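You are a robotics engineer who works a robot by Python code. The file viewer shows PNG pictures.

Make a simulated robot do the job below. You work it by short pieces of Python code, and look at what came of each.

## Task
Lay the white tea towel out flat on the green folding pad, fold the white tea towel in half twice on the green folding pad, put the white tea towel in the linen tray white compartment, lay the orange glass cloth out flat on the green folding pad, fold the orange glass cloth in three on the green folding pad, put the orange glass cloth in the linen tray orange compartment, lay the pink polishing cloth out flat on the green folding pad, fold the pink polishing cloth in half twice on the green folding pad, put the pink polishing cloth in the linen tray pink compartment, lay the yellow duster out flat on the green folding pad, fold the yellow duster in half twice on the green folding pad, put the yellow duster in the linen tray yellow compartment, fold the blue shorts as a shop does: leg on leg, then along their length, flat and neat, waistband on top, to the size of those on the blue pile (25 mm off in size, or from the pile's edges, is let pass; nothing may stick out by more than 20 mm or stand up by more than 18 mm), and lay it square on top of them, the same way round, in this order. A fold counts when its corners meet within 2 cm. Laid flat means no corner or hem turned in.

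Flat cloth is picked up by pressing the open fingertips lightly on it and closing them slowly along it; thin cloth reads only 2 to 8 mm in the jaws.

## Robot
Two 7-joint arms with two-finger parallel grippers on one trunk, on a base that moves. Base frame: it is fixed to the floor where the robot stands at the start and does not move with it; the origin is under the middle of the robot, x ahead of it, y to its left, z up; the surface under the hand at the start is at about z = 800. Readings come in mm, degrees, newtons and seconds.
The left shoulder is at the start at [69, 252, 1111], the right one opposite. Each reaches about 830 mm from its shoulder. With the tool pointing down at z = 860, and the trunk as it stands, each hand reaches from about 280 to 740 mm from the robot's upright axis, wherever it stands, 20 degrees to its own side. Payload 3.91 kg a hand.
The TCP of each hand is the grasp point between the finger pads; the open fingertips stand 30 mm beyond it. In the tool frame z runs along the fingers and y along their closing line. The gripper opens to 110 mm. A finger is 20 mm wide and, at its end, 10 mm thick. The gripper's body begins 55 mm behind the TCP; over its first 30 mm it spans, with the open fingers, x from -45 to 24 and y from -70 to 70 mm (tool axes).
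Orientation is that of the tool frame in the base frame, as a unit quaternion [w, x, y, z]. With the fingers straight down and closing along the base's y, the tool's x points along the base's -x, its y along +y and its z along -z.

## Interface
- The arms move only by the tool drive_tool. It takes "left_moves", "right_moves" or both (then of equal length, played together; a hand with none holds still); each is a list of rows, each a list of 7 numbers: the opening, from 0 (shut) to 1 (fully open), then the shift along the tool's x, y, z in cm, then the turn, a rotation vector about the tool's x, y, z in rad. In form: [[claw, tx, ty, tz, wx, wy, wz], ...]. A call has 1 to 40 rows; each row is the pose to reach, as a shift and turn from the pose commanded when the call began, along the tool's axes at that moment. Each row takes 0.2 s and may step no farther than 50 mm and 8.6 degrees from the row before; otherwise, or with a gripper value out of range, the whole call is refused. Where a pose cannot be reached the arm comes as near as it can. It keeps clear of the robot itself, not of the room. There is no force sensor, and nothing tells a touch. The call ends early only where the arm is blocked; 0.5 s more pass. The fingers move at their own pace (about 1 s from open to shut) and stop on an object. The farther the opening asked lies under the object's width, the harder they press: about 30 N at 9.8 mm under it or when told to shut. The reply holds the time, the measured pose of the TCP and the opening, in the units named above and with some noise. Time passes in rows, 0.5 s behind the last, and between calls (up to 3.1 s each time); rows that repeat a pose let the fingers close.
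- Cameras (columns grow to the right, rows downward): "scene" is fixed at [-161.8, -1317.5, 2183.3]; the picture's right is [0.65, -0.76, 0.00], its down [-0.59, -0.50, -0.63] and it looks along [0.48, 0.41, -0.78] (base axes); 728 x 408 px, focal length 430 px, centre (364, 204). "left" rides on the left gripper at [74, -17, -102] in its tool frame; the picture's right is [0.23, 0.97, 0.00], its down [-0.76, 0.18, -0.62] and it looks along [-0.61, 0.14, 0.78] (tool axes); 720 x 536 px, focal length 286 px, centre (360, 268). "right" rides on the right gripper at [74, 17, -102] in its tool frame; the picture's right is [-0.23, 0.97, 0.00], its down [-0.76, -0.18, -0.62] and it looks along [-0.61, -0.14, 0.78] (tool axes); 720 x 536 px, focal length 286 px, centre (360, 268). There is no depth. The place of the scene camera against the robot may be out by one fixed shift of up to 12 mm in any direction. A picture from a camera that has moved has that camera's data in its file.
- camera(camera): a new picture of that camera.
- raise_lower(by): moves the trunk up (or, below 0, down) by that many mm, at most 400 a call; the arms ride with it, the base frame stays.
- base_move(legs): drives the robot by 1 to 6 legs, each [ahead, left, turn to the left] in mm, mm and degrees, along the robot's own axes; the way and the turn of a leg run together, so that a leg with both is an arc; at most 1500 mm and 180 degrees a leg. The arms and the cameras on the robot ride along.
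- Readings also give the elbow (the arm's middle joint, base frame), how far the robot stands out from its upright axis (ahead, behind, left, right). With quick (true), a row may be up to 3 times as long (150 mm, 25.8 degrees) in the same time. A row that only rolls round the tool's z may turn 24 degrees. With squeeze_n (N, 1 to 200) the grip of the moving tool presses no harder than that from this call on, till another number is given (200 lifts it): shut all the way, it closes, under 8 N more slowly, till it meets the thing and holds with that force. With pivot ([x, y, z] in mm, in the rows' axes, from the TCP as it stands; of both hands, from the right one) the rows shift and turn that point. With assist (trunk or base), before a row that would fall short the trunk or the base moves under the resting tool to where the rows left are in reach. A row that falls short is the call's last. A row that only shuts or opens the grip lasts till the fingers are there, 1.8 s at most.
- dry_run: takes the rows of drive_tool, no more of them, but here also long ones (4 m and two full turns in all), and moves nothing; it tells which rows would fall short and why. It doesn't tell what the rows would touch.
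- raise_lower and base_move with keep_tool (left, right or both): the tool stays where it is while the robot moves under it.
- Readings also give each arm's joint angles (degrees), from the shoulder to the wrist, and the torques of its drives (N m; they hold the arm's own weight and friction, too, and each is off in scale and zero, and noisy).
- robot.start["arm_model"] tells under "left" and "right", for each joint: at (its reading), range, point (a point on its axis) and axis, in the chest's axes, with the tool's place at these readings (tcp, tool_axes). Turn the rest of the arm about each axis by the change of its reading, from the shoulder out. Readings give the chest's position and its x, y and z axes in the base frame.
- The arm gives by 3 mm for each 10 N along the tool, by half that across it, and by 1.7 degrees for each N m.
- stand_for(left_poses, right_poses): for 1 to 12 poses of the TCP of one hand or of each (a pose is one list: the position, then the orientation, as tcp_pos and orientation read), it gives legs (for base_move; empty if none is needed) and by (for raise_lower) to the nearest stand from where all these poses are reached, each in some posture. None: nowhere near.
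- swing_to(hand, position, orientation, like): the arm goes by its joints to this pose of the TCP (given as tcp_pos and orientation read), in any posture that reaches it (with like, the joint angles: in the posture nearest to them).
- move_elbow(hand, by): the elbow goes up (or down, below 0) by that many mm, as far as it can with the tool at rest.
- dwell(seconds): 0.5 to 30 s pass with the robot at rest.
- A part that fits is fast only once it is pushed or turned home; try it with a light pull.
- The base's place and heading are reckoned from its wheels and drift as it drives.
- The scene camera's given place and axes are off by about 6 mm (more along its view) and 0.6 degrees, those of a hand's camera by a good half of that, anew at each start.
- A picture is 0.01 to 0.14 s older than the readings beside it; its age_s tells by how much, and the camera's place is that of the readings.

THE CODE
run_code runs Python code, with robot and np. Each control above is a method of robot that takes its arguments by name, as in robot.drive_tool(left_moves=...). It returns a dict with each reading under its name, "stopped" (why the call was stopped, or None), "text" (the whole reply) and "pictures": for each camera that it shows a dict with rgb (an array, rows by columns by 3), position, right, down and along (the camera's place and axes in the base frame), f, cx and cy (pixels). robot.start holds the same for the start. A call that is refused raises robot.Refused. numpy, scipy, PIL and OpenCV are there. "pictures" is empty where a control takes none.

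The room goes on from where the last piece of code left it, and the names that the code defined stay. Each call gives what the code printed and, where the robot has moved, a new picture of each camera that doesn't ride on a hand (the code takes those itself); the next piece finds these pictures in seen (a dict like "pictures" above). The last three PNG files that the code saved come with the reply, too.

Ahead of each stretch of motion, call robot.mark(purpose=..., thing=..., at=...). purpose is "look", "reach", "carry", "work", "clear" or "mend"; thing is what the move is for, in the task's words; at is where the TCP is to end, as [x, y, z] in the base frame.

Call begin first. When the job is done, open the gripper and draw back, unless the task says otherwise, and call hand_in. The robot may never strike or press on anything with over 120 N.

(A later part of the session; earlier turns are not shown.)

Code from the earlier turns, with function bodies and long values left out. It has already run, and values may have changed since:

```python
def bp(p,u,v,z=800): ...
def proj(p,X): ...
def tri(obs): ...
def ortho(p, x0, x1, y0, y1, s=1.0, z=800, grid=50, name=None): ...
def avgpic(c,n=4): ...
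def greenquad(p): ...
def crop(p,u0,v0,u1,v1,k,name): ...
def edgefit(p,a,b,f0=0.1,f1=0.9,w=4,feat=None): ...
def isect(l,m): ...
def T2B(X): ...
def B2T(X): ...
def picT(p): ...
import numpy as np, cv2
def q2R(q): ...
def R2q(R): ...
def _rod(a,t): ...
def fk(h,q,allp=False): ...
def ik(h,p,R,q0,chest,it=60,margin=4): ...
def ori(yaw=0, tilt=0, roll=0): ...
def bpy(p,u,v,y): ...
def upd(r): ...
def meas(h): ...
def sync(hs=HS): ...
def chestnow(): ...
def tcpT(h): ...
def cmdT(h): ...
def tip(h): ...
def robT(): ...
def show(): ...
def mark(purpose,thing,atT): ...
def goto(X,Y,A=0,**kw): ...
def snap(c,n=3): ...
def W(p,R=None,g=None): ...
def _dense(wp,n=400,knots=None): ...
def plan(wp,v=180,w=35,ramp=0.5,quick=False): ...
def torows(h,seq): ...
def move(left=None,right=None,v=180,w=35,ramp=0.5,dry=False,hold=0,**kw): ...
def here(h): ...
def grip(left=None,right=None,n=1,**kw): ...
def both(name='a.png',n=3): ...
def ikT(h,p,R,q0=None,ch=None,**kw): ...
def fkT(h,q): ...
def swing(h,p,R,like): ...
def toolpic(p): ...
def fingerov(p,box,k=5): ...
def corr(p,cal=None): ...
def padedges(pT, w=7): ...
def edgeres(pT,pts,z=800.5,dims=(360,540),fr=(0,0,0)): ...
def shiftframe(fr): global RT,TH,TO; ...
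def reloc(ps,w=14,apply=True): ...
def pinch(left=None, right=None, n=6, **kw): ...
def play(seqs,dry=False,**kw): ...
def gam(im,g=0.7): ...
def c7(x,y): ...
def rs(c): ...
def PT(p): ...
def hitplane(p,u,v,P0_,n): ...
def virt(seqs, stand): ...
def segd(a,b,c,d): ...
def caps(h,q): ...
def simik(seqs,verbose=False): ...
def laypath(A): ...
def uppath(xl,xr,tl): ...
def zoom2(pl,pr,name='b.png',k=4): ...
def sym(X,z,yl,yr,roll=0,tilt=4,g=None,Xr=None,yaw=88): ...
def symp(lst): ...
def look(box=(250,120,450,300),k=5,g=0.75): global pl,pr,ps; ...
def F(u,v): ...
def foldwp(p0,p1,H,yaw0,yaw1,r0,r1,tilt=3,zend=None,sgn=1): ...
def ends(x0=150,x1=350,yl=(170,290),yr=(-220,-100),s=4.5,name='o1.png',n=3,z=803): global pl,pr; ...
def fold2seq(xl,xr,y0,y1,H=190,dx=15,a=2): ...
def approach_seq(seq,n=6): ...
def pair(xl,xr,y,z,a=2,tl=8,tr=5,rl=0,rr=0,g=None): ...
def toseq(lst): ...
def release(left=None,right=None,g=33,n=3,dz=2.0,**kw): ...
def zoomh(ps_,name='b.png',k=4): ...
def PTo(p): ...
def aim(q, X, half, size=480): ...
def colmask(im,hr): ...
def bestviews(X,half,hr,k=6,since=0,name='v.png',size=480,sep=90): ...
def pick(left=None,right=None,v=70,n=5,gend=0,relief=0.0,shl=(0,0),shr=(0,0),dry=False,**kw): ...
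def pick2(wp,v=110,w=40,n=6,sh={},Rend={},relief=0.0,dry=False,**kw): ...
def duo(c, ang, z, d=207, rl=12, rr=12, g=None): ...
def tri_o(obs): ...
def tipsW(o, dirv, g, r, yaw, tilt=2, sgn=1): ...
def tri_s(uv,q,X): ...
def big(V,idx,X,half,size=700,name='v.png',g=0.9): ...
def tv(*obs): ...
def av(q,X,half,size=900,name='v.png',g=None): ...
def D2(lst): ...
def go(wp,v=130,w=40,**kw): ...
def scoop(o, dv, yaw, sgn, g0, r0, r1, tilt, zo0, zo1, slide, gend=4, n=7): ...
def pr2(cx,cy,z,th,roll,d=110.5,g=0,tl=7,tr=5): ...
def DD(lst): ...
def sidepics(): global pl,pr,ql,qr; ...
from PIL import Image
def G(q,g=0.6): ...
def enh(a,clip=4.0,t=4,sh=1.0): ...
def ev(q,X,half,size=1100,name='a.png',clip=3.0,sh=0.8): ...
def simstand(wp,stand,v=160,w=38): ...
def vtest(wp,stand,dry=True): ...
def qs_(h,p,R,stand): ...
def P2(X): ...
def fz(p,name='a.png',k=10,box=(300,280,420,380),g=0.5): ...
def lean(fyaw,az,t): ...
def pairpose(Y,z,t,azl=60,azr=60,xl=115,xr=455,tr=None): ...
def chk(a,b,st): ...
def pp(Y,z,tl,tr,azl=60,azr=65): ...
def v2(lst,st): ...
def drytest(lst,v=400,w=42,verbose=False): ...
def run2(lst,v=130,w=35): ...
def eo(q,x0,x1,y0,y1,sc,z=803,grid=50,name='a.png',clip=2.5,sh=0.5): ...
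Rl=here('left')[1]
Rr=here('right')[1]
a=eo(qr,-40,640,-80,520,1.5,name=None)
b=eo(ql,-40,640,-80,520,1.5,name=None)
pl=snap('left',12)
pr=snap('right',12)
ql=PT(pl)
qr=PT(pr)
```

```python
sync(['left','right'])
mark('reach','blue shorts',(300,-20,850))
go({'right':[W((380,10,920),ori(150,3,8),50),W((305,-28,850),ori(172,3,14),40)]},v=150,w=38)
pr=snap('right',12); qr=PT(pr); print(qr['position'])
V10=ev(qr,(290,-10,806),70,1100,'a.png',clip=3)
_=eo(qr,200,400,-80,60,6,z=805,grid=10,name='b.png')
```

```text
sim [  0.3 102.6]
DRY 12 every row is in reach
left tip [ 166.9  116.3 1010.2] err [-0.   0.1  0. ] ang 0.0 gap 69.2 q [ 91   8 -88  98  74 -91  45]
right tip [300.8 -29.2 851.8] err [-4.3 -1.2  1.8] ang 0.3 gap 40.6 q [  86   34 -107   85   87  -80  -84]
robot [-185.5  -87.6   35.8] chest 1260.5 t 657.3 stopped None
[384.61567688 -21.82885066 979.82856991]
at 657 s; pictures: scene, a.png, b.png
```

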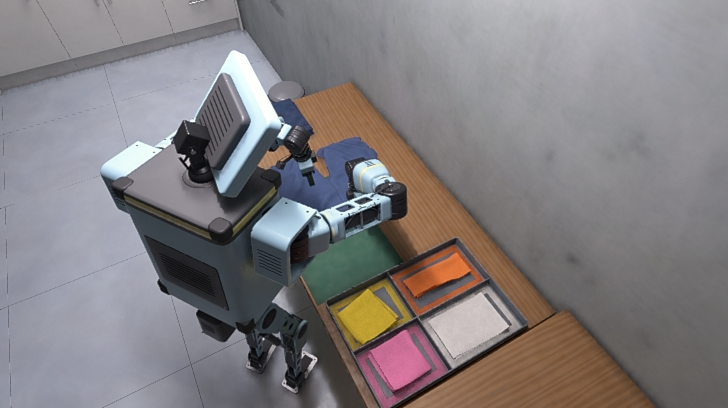

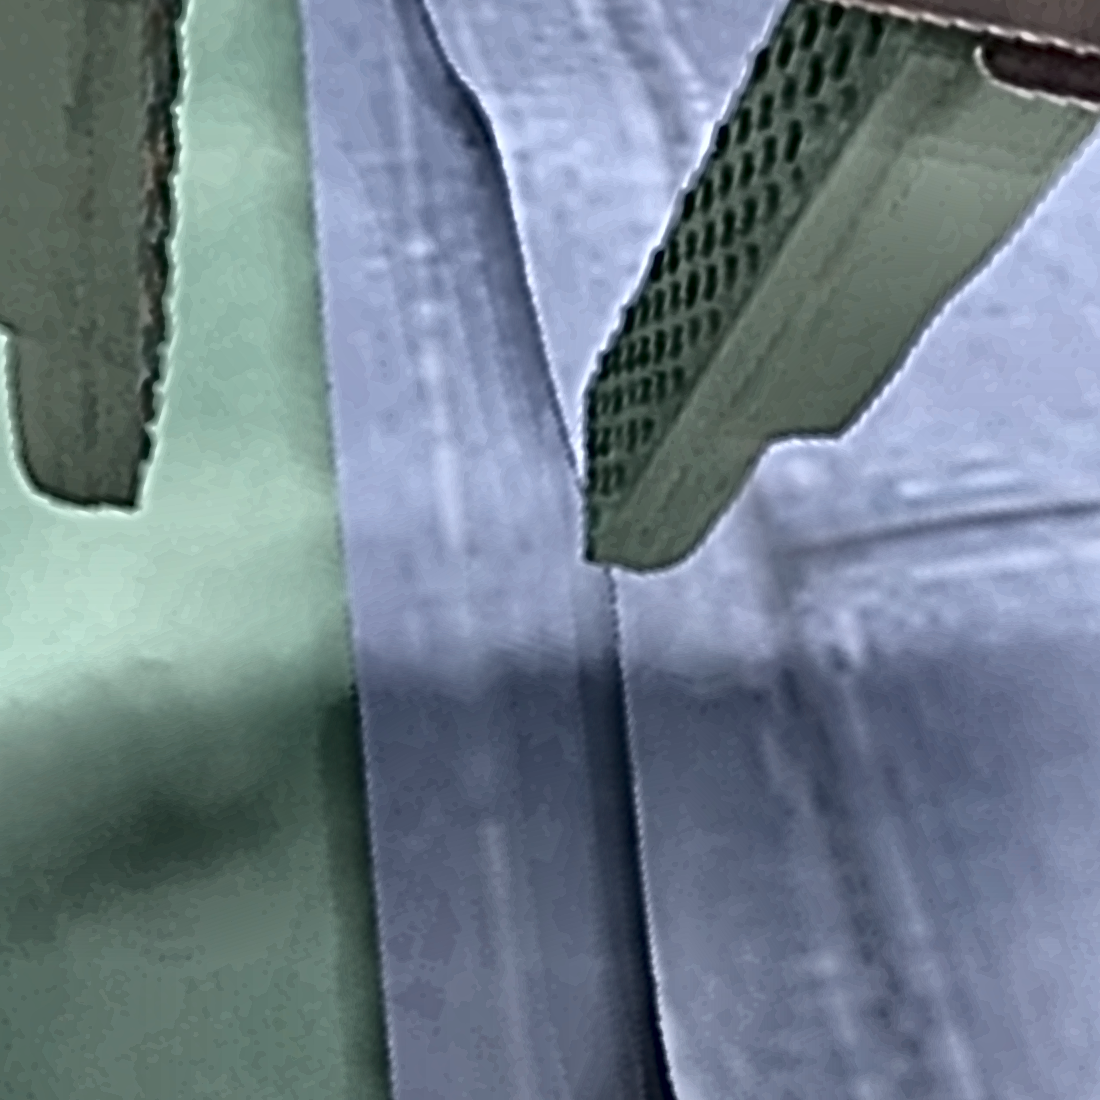

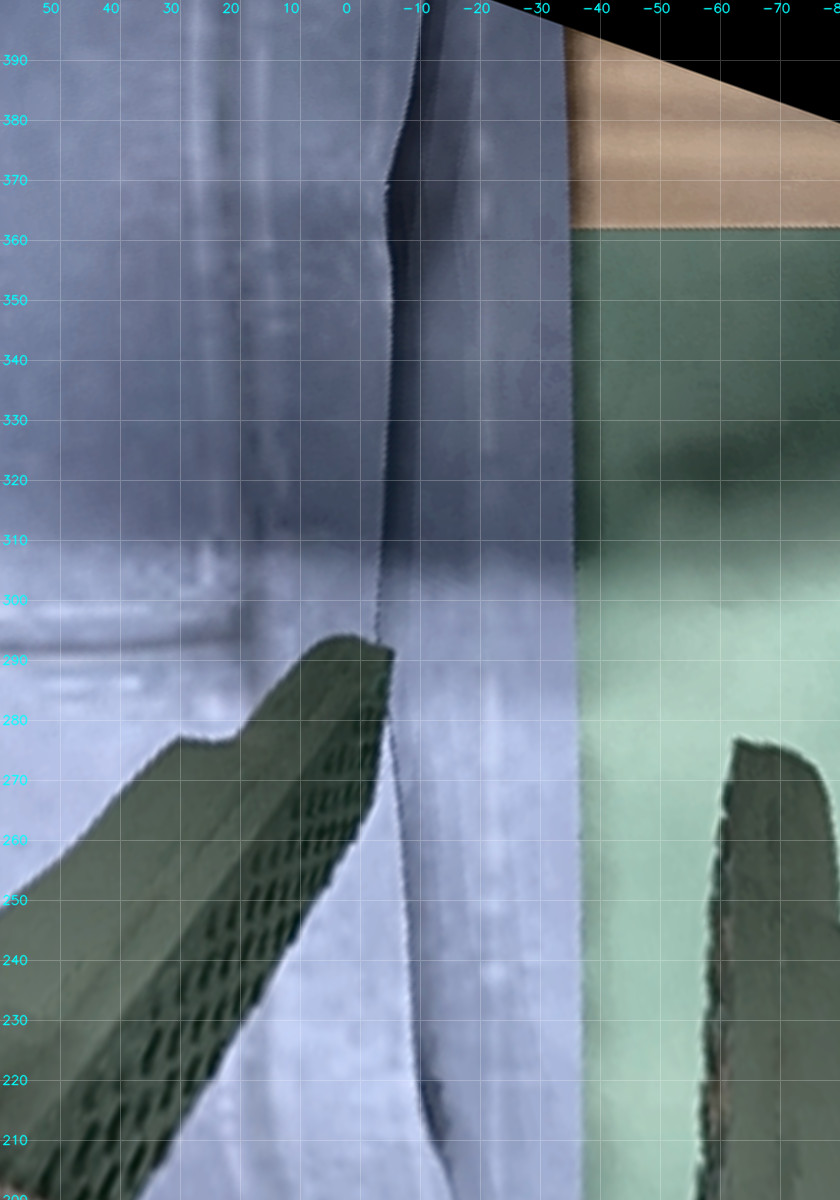

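```python
mark('work','blue shorts',(292,-12,840))
dv=np.array([0,1.]); o=np.array([293.,-15.])
rows=scoop(o,dv,180,-1,33,5,9,0,804.2,804.5,5)
p0,R0,_=rows[0]
s=plan({'right':[W(p0+np.array([0,-2,18]),R0,33),W(p0,R0,33)]},80,38); s['right']=list(s['right'])+rows
print(simik(s)); play(s,dry=True); play(s); show()
go({'right':[W((293,4,825),rows[-1][1],0),W((293,-12,842),ori(180,0,-12),0)]},v=60,w=38)
pr=snap('right',9); pl=snap('left',9); ql=PT(pl); qr=PT(pr)
_=fz(pr,'a.png',4,(200,200,520,480)); ev(ql,(270,-10,820),130,1000,'b.png',clip=3)
```

```text
(np.float64(0.09555195183263619), np.float64(89.02500171666014))
DRY 16 every row is in reach
left tip [ 167.   116.2 1010.2] err [0. 0. 0.] ang 0.0 gap 69.2 q [ 91   8 -88  98  74 -91  45]
right tip [289.3   9.5 806.7] err [-3.7 -1.4  1.9] ang 0.1 gap 0.1 q [  78   40 -105   94   72  -56  -85]
robot [-185.5  -87.6   35.8] chest 1260.5 t 660.8 stopped None
sim [  0.2 100. ]
DRY 7 every row is in reach
left tip [ 166.9  116.3 1010.1] err [-0.   0.1 -0.1] ang 0.0 gap 69.2 q [ 91   8 -88  98  74 -91  45]
right tip [290.8 -13.  843.8] err [-2.1 -0.9  1.9] ang 0.3 gap 0.1 q [  82   48 -105  102   72  -55  -85]
robot [-185.5  -87.6   35.8] chest 1260.6 t 662.5 stopped None
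at 663 s; pictures: scene, a.png, b.png
```

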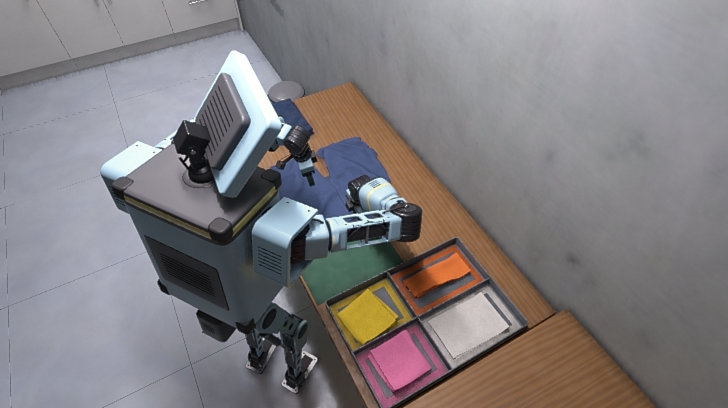

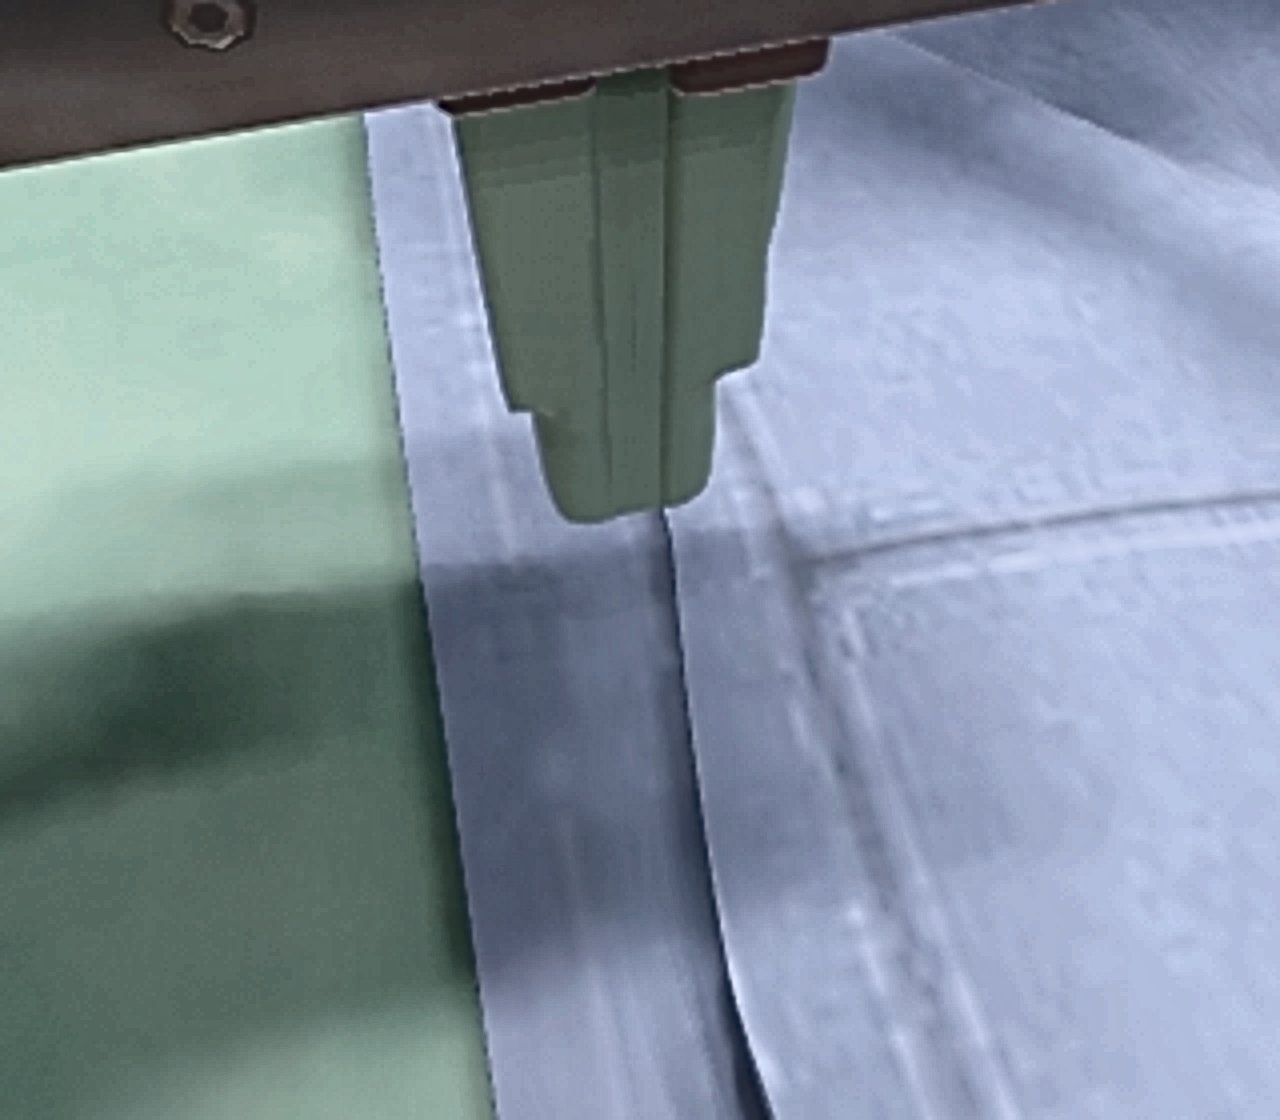

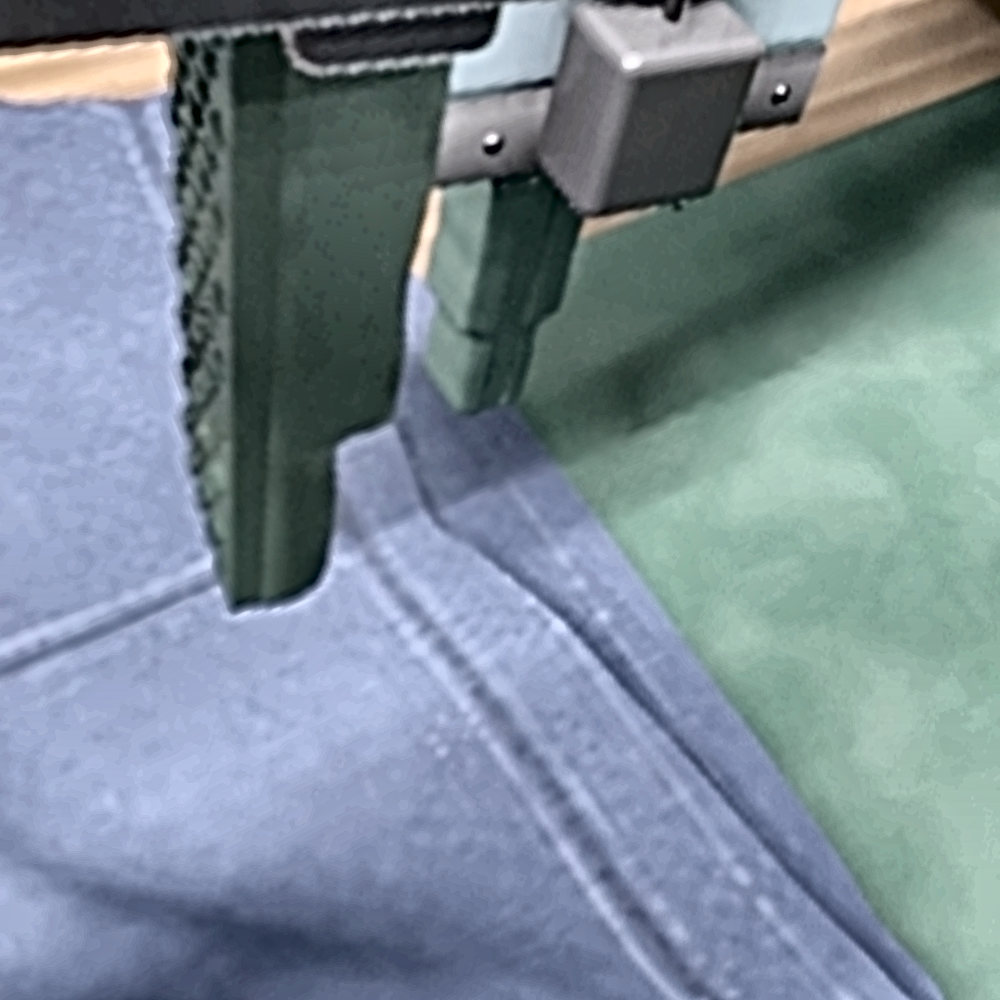

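```python
sync(['right'])
mark('mend','blue shorts',(292,-12,840))
_=eo(qr,230,360,-60,50,6,z=805,grid=10,name='v.png')
o=np.array([293.,-13.])
rows=scoop(o,dv,180,-1,35,5,9,0,802.4,802.4,6)
p0,R0,_=rows[0]
go({'right':[W(p0+np.array([0,-2,14]),R0,35),W(p0,R0,35)]},v=50,w=38)
pr=snap('right',9); _=fz(pr,'a.png',5,(240,220,480,420))
```

```text
sim [ 0.3 95.3]
DRY 8 every row is in reach
left tip [ 166.7  116.1 1010. ] err [-0.3 -0.1 -0.2] ang 0.0 gap 69.2 q [ 91   8 -88  98  74 -91  45]
right tip [292.9   4.9 803.7] err [-0.2  0.5 -0.2] ang 0.2 gap 34.6 q [  79   39 -106   92   73  -59  -86]
robot [-185.5  -87.6   35.8] chest 1262.3 t 664.6 stopped None
at 665 s; pictures: scene, v.png, a.png
```

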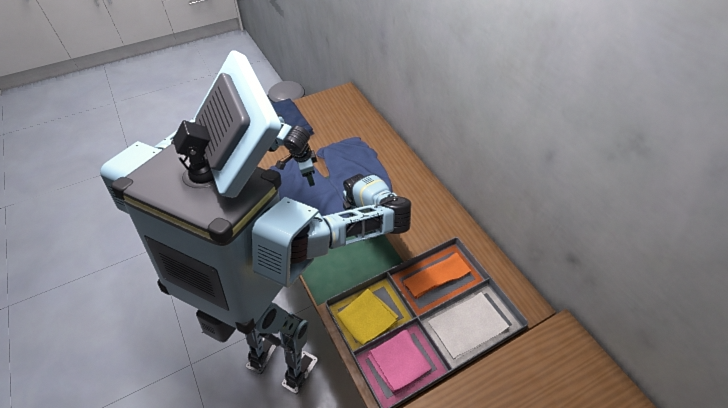

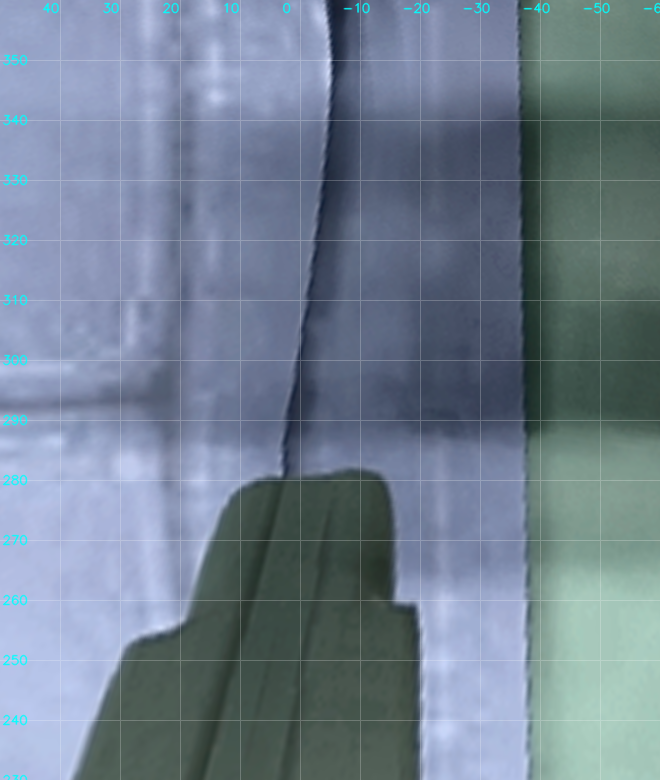

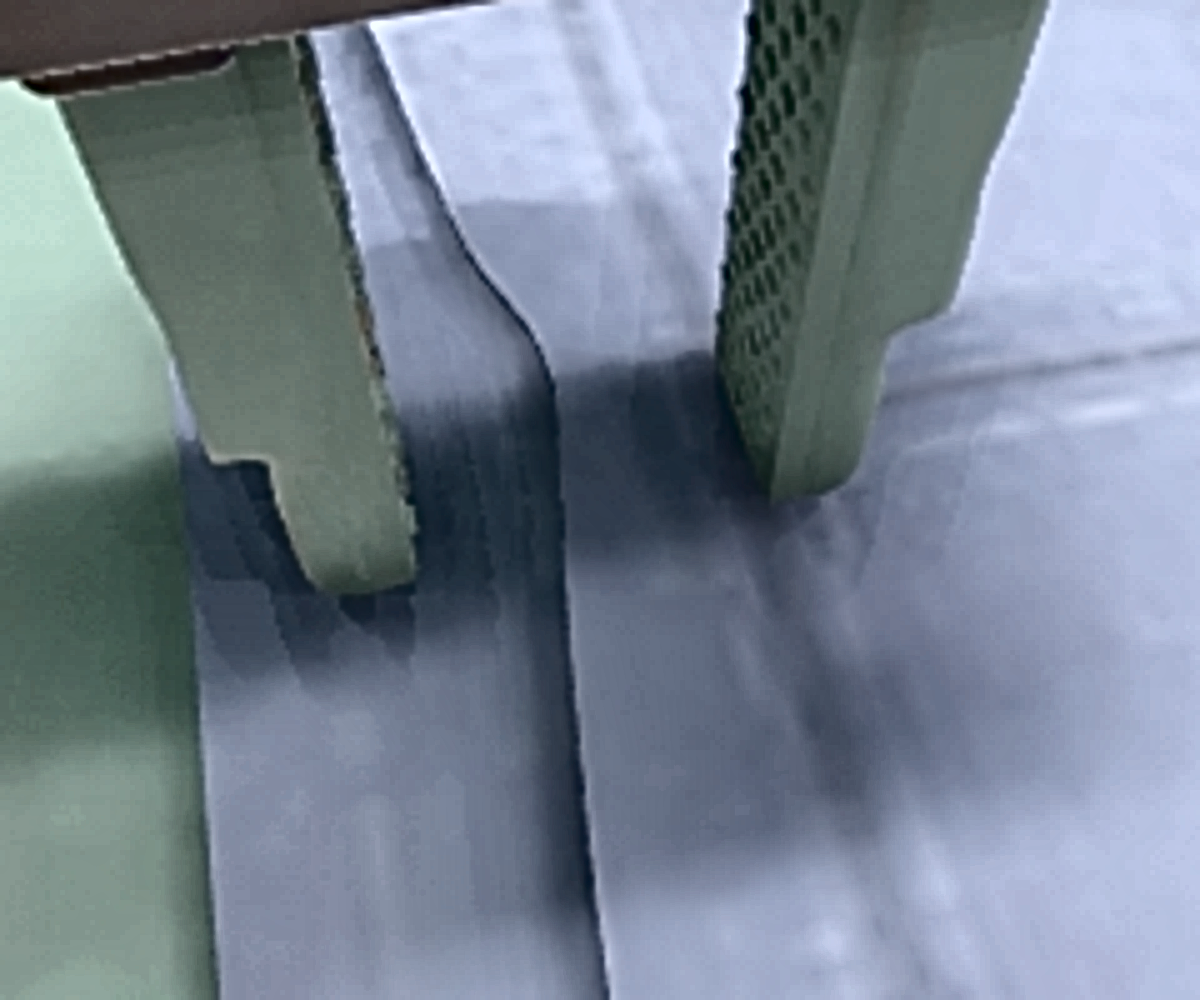

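```python
pl=snap('left',16); pr=snap('right',16); ql=PT(pl); qr=PT(pr); print(ql['position'],qr['position'])
a=eo(qr,190,400,-60,50,5,z=803,grid=10,name=None); b=eo(ql,190,400,-60,50,5,z=803,grid=10,name=None)
s=snap('scene',16); qs=PT(s); c=eo(qs,190,400,-60,50,5,z=803,grid=10,name=None)
Image.fromarray(np.hstack([a,b,c])).save('b.png')
```

```text
[  72.31304987   96.79153498 1128.70776346] [368.03595582 -21.25480981 935.89331265]
at 665 s; pictures: b.png
```

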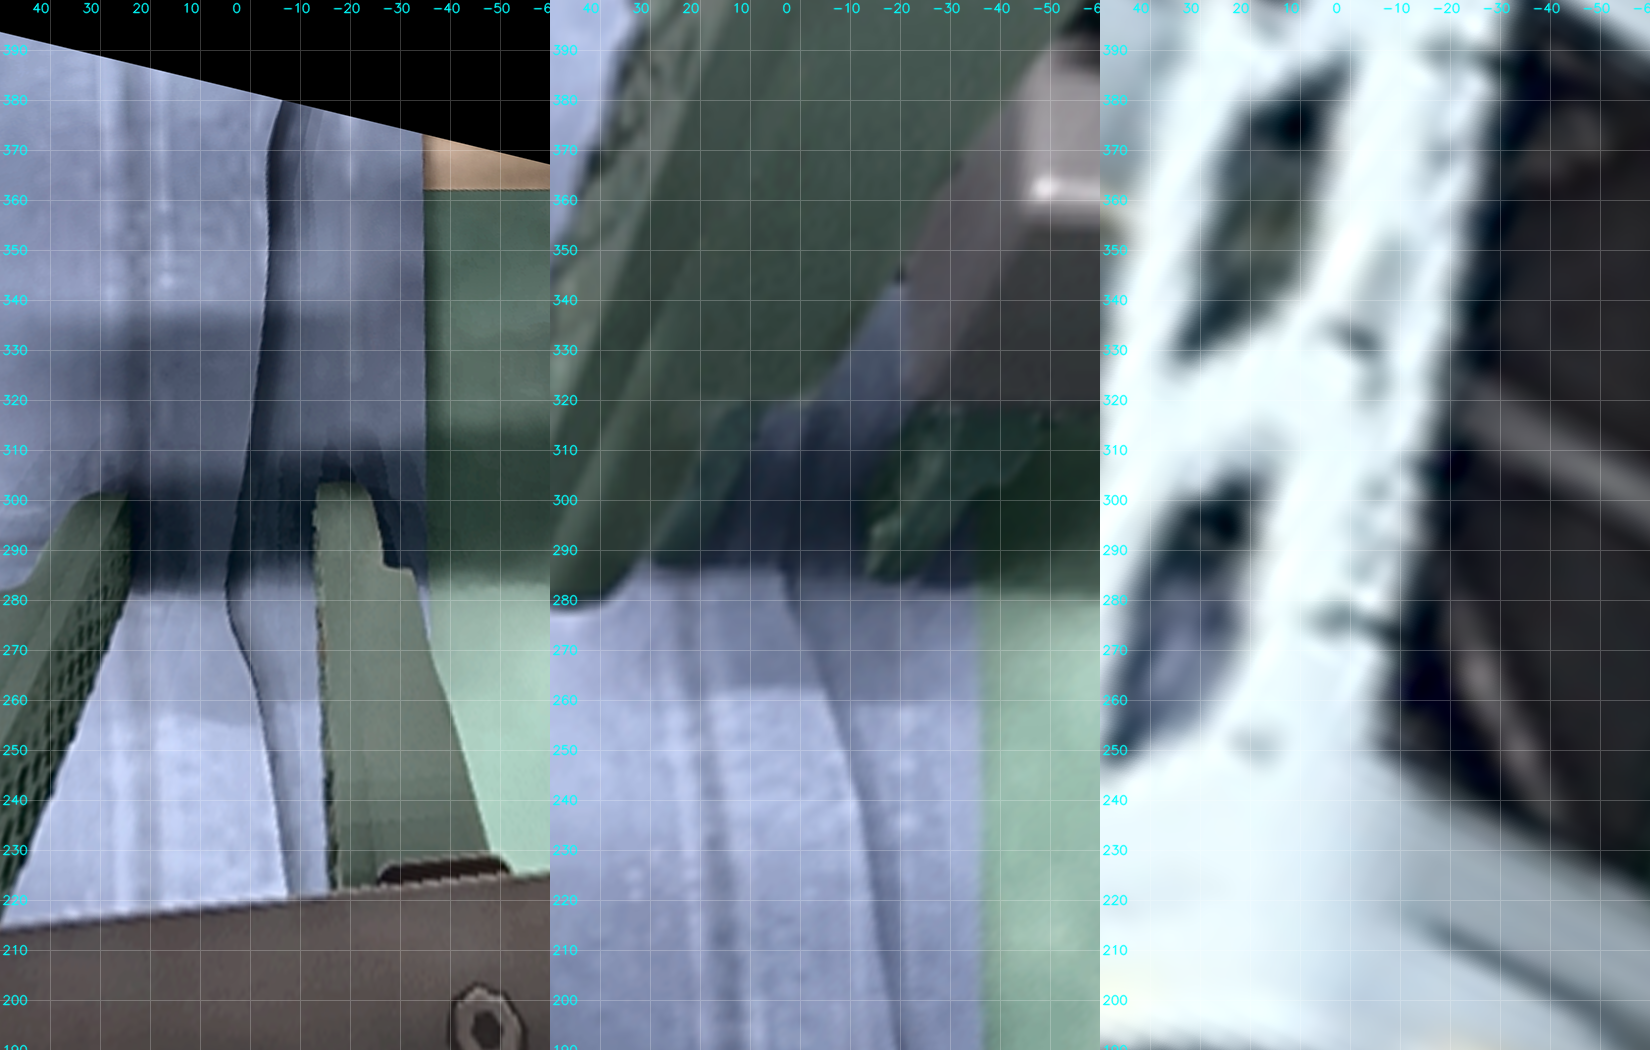

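```python
rows=scoop(o,dv,180,-1,35,5,9,0,802.2,802.0,4)
play({'right':rows[1:]}); show()
pr=snap('right',6); a=fz(pr,None,4,(260,230,460,420))
go({'right':[W((293,8,822),rows[-1][1],0),W((293,-8,840),ori(180,0,-12),0)]},v=60,w=38)
pr=snap('right',9); pl=snap('left',9); ql=PT(pl); qr=PT(pr)
Image.fromarray(np.hstack([a,fz(pr,None,4,(260,230,460,420))])).save('a.png'); ev(ql,(270,-10,820),130,1000,'b.png',clip=3)
```

```text
left tip [ 167.1  115.6 1009.4] err [ 0.1 -0.6 -0.8] ang 0.0 gap 69.2 q [ 91   8 -88  98  74 -91  45]
right tip [294.1  16.3 806. ] err [0.9 0.2 3.7] ang 0.5 gap 3.7 q [  78   40 -105   92   72  -55  -85]
robot [-185.5  -87.6   35.8] chest 1262.3 t 666.7 stopped None
sim [ 0.2 99.6]
DRY 7 every row is in reach
left tip [ 167.6  117.3 1010.2] err [0.6 1.1 0. ] ang 0.0 gap 69.2 q [ 91   8 -88  98  74 -91  45]
right tip [292.5  -6.8 840.9] err [-0.4  1.1  0.9] ang 0.3 gap 2.0 q [  82   47 -105  101   72  -55  -85]
robot [-185.5  -87.6   35.8] chest 1261.6 t 668.5 stopped None
at 669 s; pictures: scene, a.png, b.png
```

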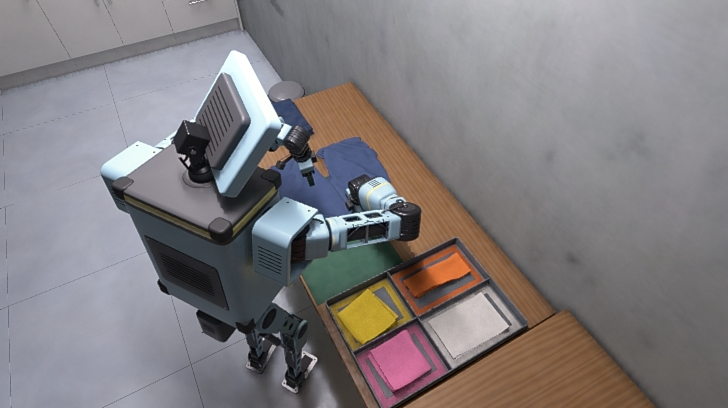

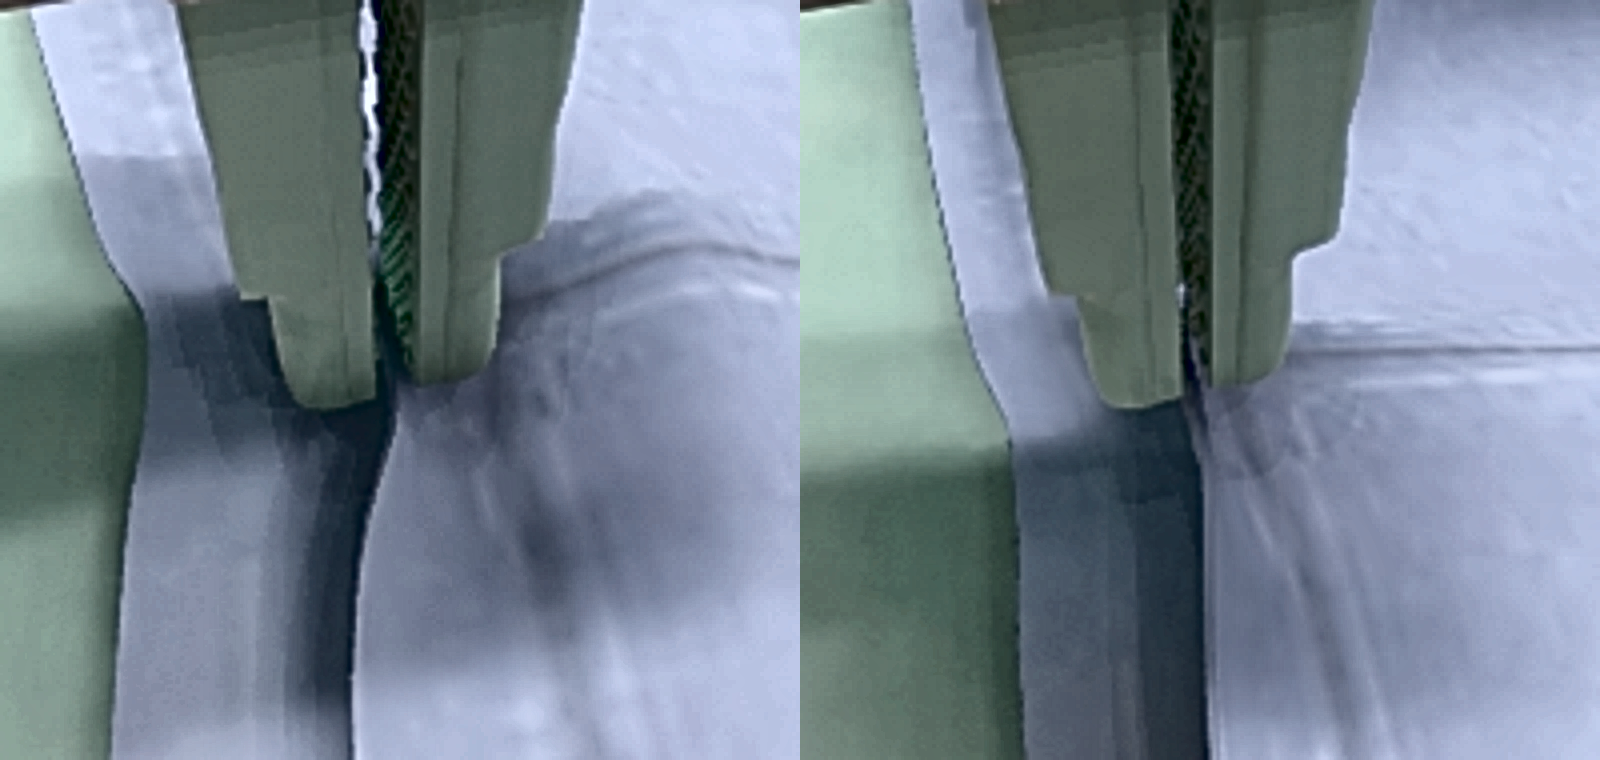

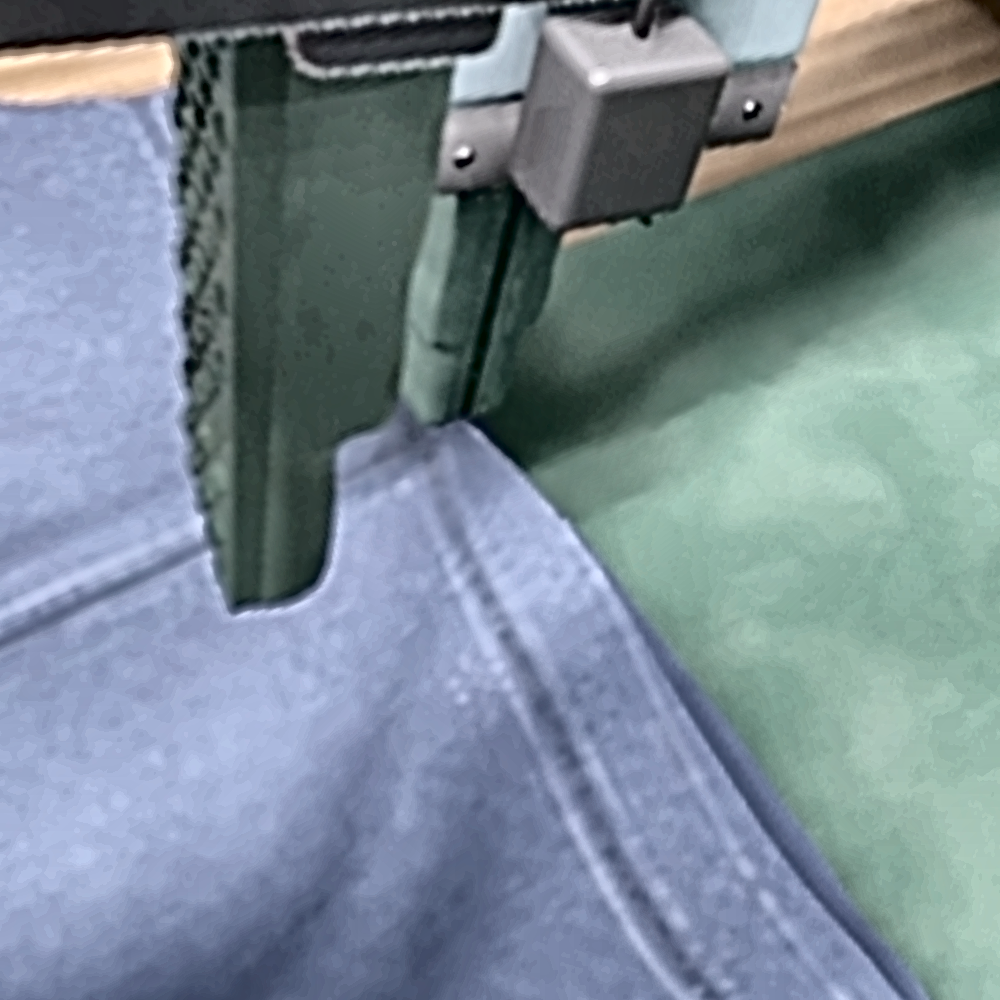

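```python
go({'right':[W((293,-17,846),ori(180,0,-14),0)]},v=40,w=38)
pr=snap('right',6); a=fz(pr,None,3,(220,200,520,480))
mark('clear','blue shorts',(320,-35,880))
go({'right':[W((293,-22,848),ori(180,0,-14),25),W((300,-30,862),ori(178,0,-8),45),W((315,-35,880),ori(172,2,0),60)]},v=60,w=38)
pr=snap('right',9); pl=snap('left',9); ql=PT(pl); qr=PT(pr)
Image.fromarray(np.hstack([a,fz(pr,None,3,(220,200,520,480))])).save('a.png')
a=eo(qr,90,420,-60,60,3.5,z=803,grid=20,name=None); b=eo(ql,90,420,-60,60,3.5,z=803,grid=20,name=None)
Image.fromarray(np.hstack([a,b])).save('b.png')
```

```text
sim [1.00e-01 1.09e+02]
DRY 3 every row is in reach
left tip [ 167.6  117.3 1010.1] err [ 0.6  1.1 -0.1] ang 0.0 gap 69.2 q [ 91   8 -88  98  74 -91  45]
right tip [293.8 -17.5 845.6] err [ 0.8 -0.6 -0.4] ang 0.3 gap 2.0 q [  81   50 -104  104   72  -53  -85]
robot [-185.5  -87.6   35.8] chest 1261.6 t 669.5 stopped None
sim [1.00e-01 1.11e+02]
DRY 7 every row is in reach
left tip [ 167.6  117.1 1010. ] err [ 0.6  0.9 -0.2] ang 0.0 gap 69.2 q [ 91   8 -88  98  74 -91  45]
right tip [313.9 -34.1 879.4] err [-1.1  0.8 -0.6] ang 0.3 gap 59.0 q [  87   46 -104   98   82  -70  -82]
robot [-185.5  -87.6   35.8] chest 1261.5 t 671.3 stopped None
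at 671 s; pictures: scene, a.png, b.png
```

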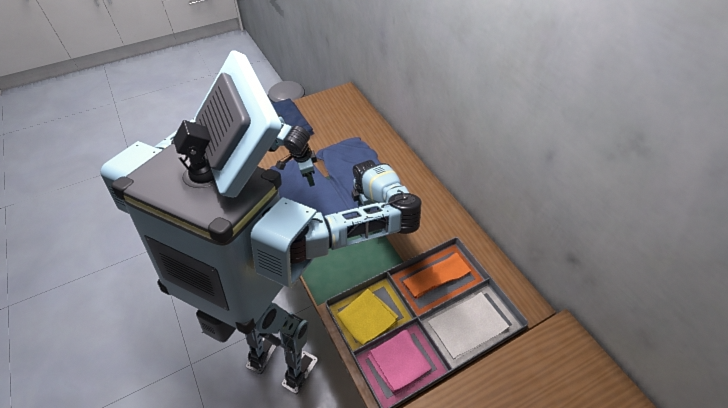

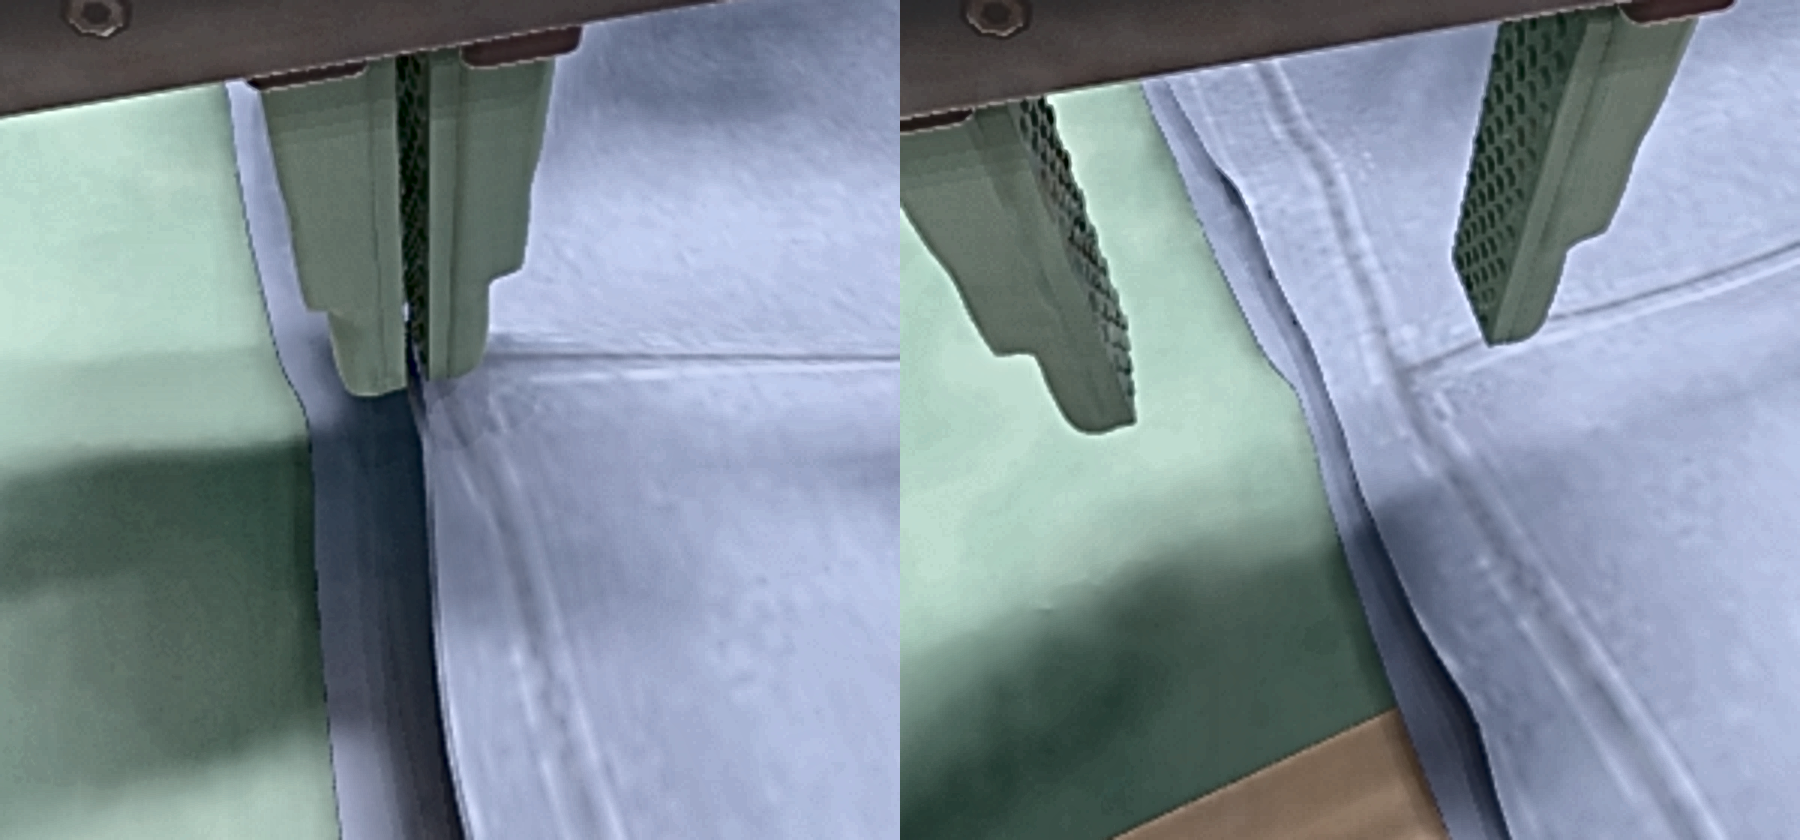

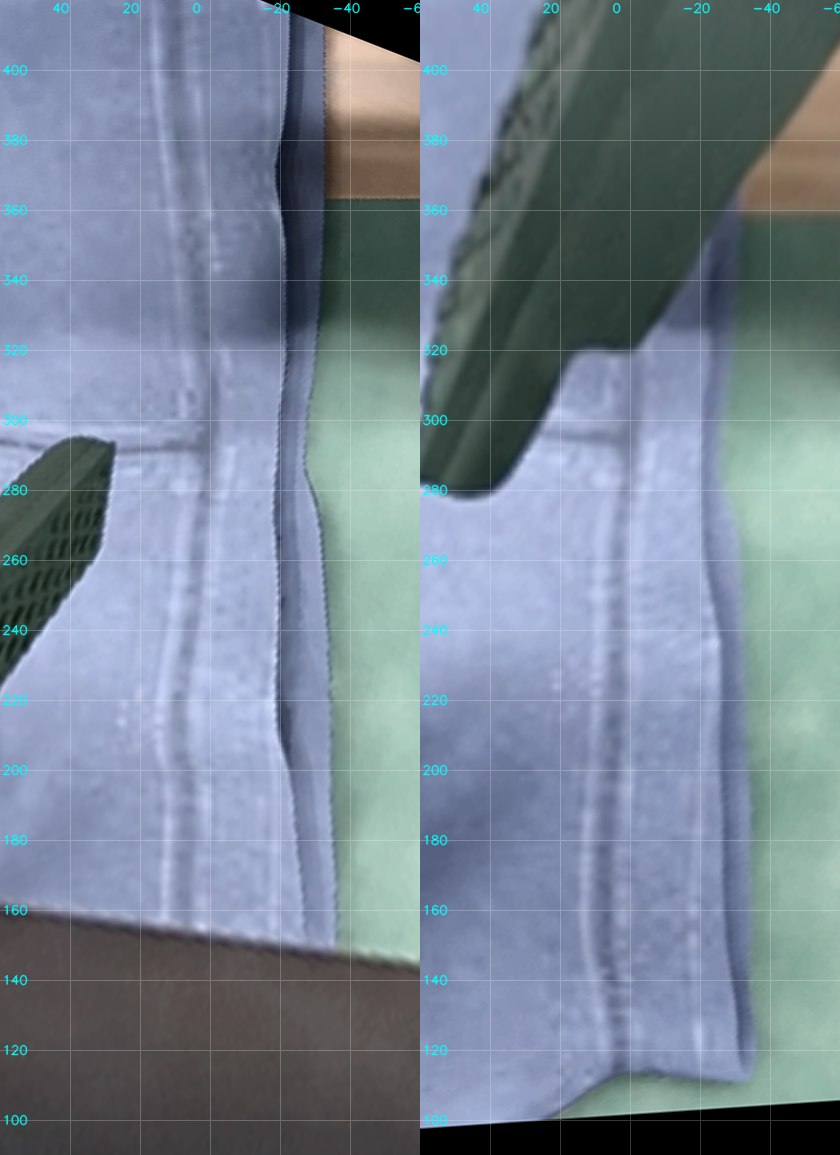

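```python
mark('reach','blue shorts',(300,330,1000))
S3=(-330,290,8)
# hand poses wanted at the new stand, taken up now on the way
a,b=v2([(W((90,440,1000),ori(-15,5,0),60),W((330,250,1000),ori(50,5,0),60))],S3)[0]
print(np.round(a[0]),np.round(b[0]))
go({'left':[W(*a)],'right':[W(*b)]},v=160,w=38)
goto(*S3)
r=robot.raise_lower(by=-140,keep_tool='both'); upd(r); sync(['left','right']); show()
pl,pr=both()
print(reloc([pl,pr],apply=False))
ql=PT(pl); qr=PT(pr)
a=eo(qr,-60,640,-60,540,1.5,name=None); b=eo(ql,-60,640,-60,540,1.5,name=None)
Image.fromarray(np.hstack([a,b])).save('b.png')
```

```text
[ 116.  241. 1000.] [ 417.  185. 1000.]
sim [  0.2 117.6]
DRY 15 every row is in reach
left tip [ 115.2  241.6 1001. ] err [-0.7  0.6  1. ] ang 0.1 gap 60.0 q [ 87  29 -84 104  78 -90  52]
right tip [415.5 185.6 999.5] err [-1.5  0.4 -0.5] ang 0.4 gap 59.0 q [ 94  -1 -92  19  93 -81 -22]
robot [-185.5  -87.6   35.8] chest 1261.8 t 674.9 stopped None
left tip [  91.9  448.3 1003. ] err [0. 0. 0.] ang 0.0 gap 60.0 q [ 117   28  -67  115   93 -109   64]
right tip [ 332.3  257.9 1001.8] err [0. 0. 0.] ang 0.0 gap 59.0 q [128  18 -85  60  94 -95   0]
robot [-326.6  299.6    7.6] chest 1117.6 t 681.6 stopped None
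reloc [ 4.2   4.58 -0.05] [[2, 10, 0, 0], [1, 0, 0, 0]] res 0.28
None
at 682 s; pictures: scene, a.png, b.png
```

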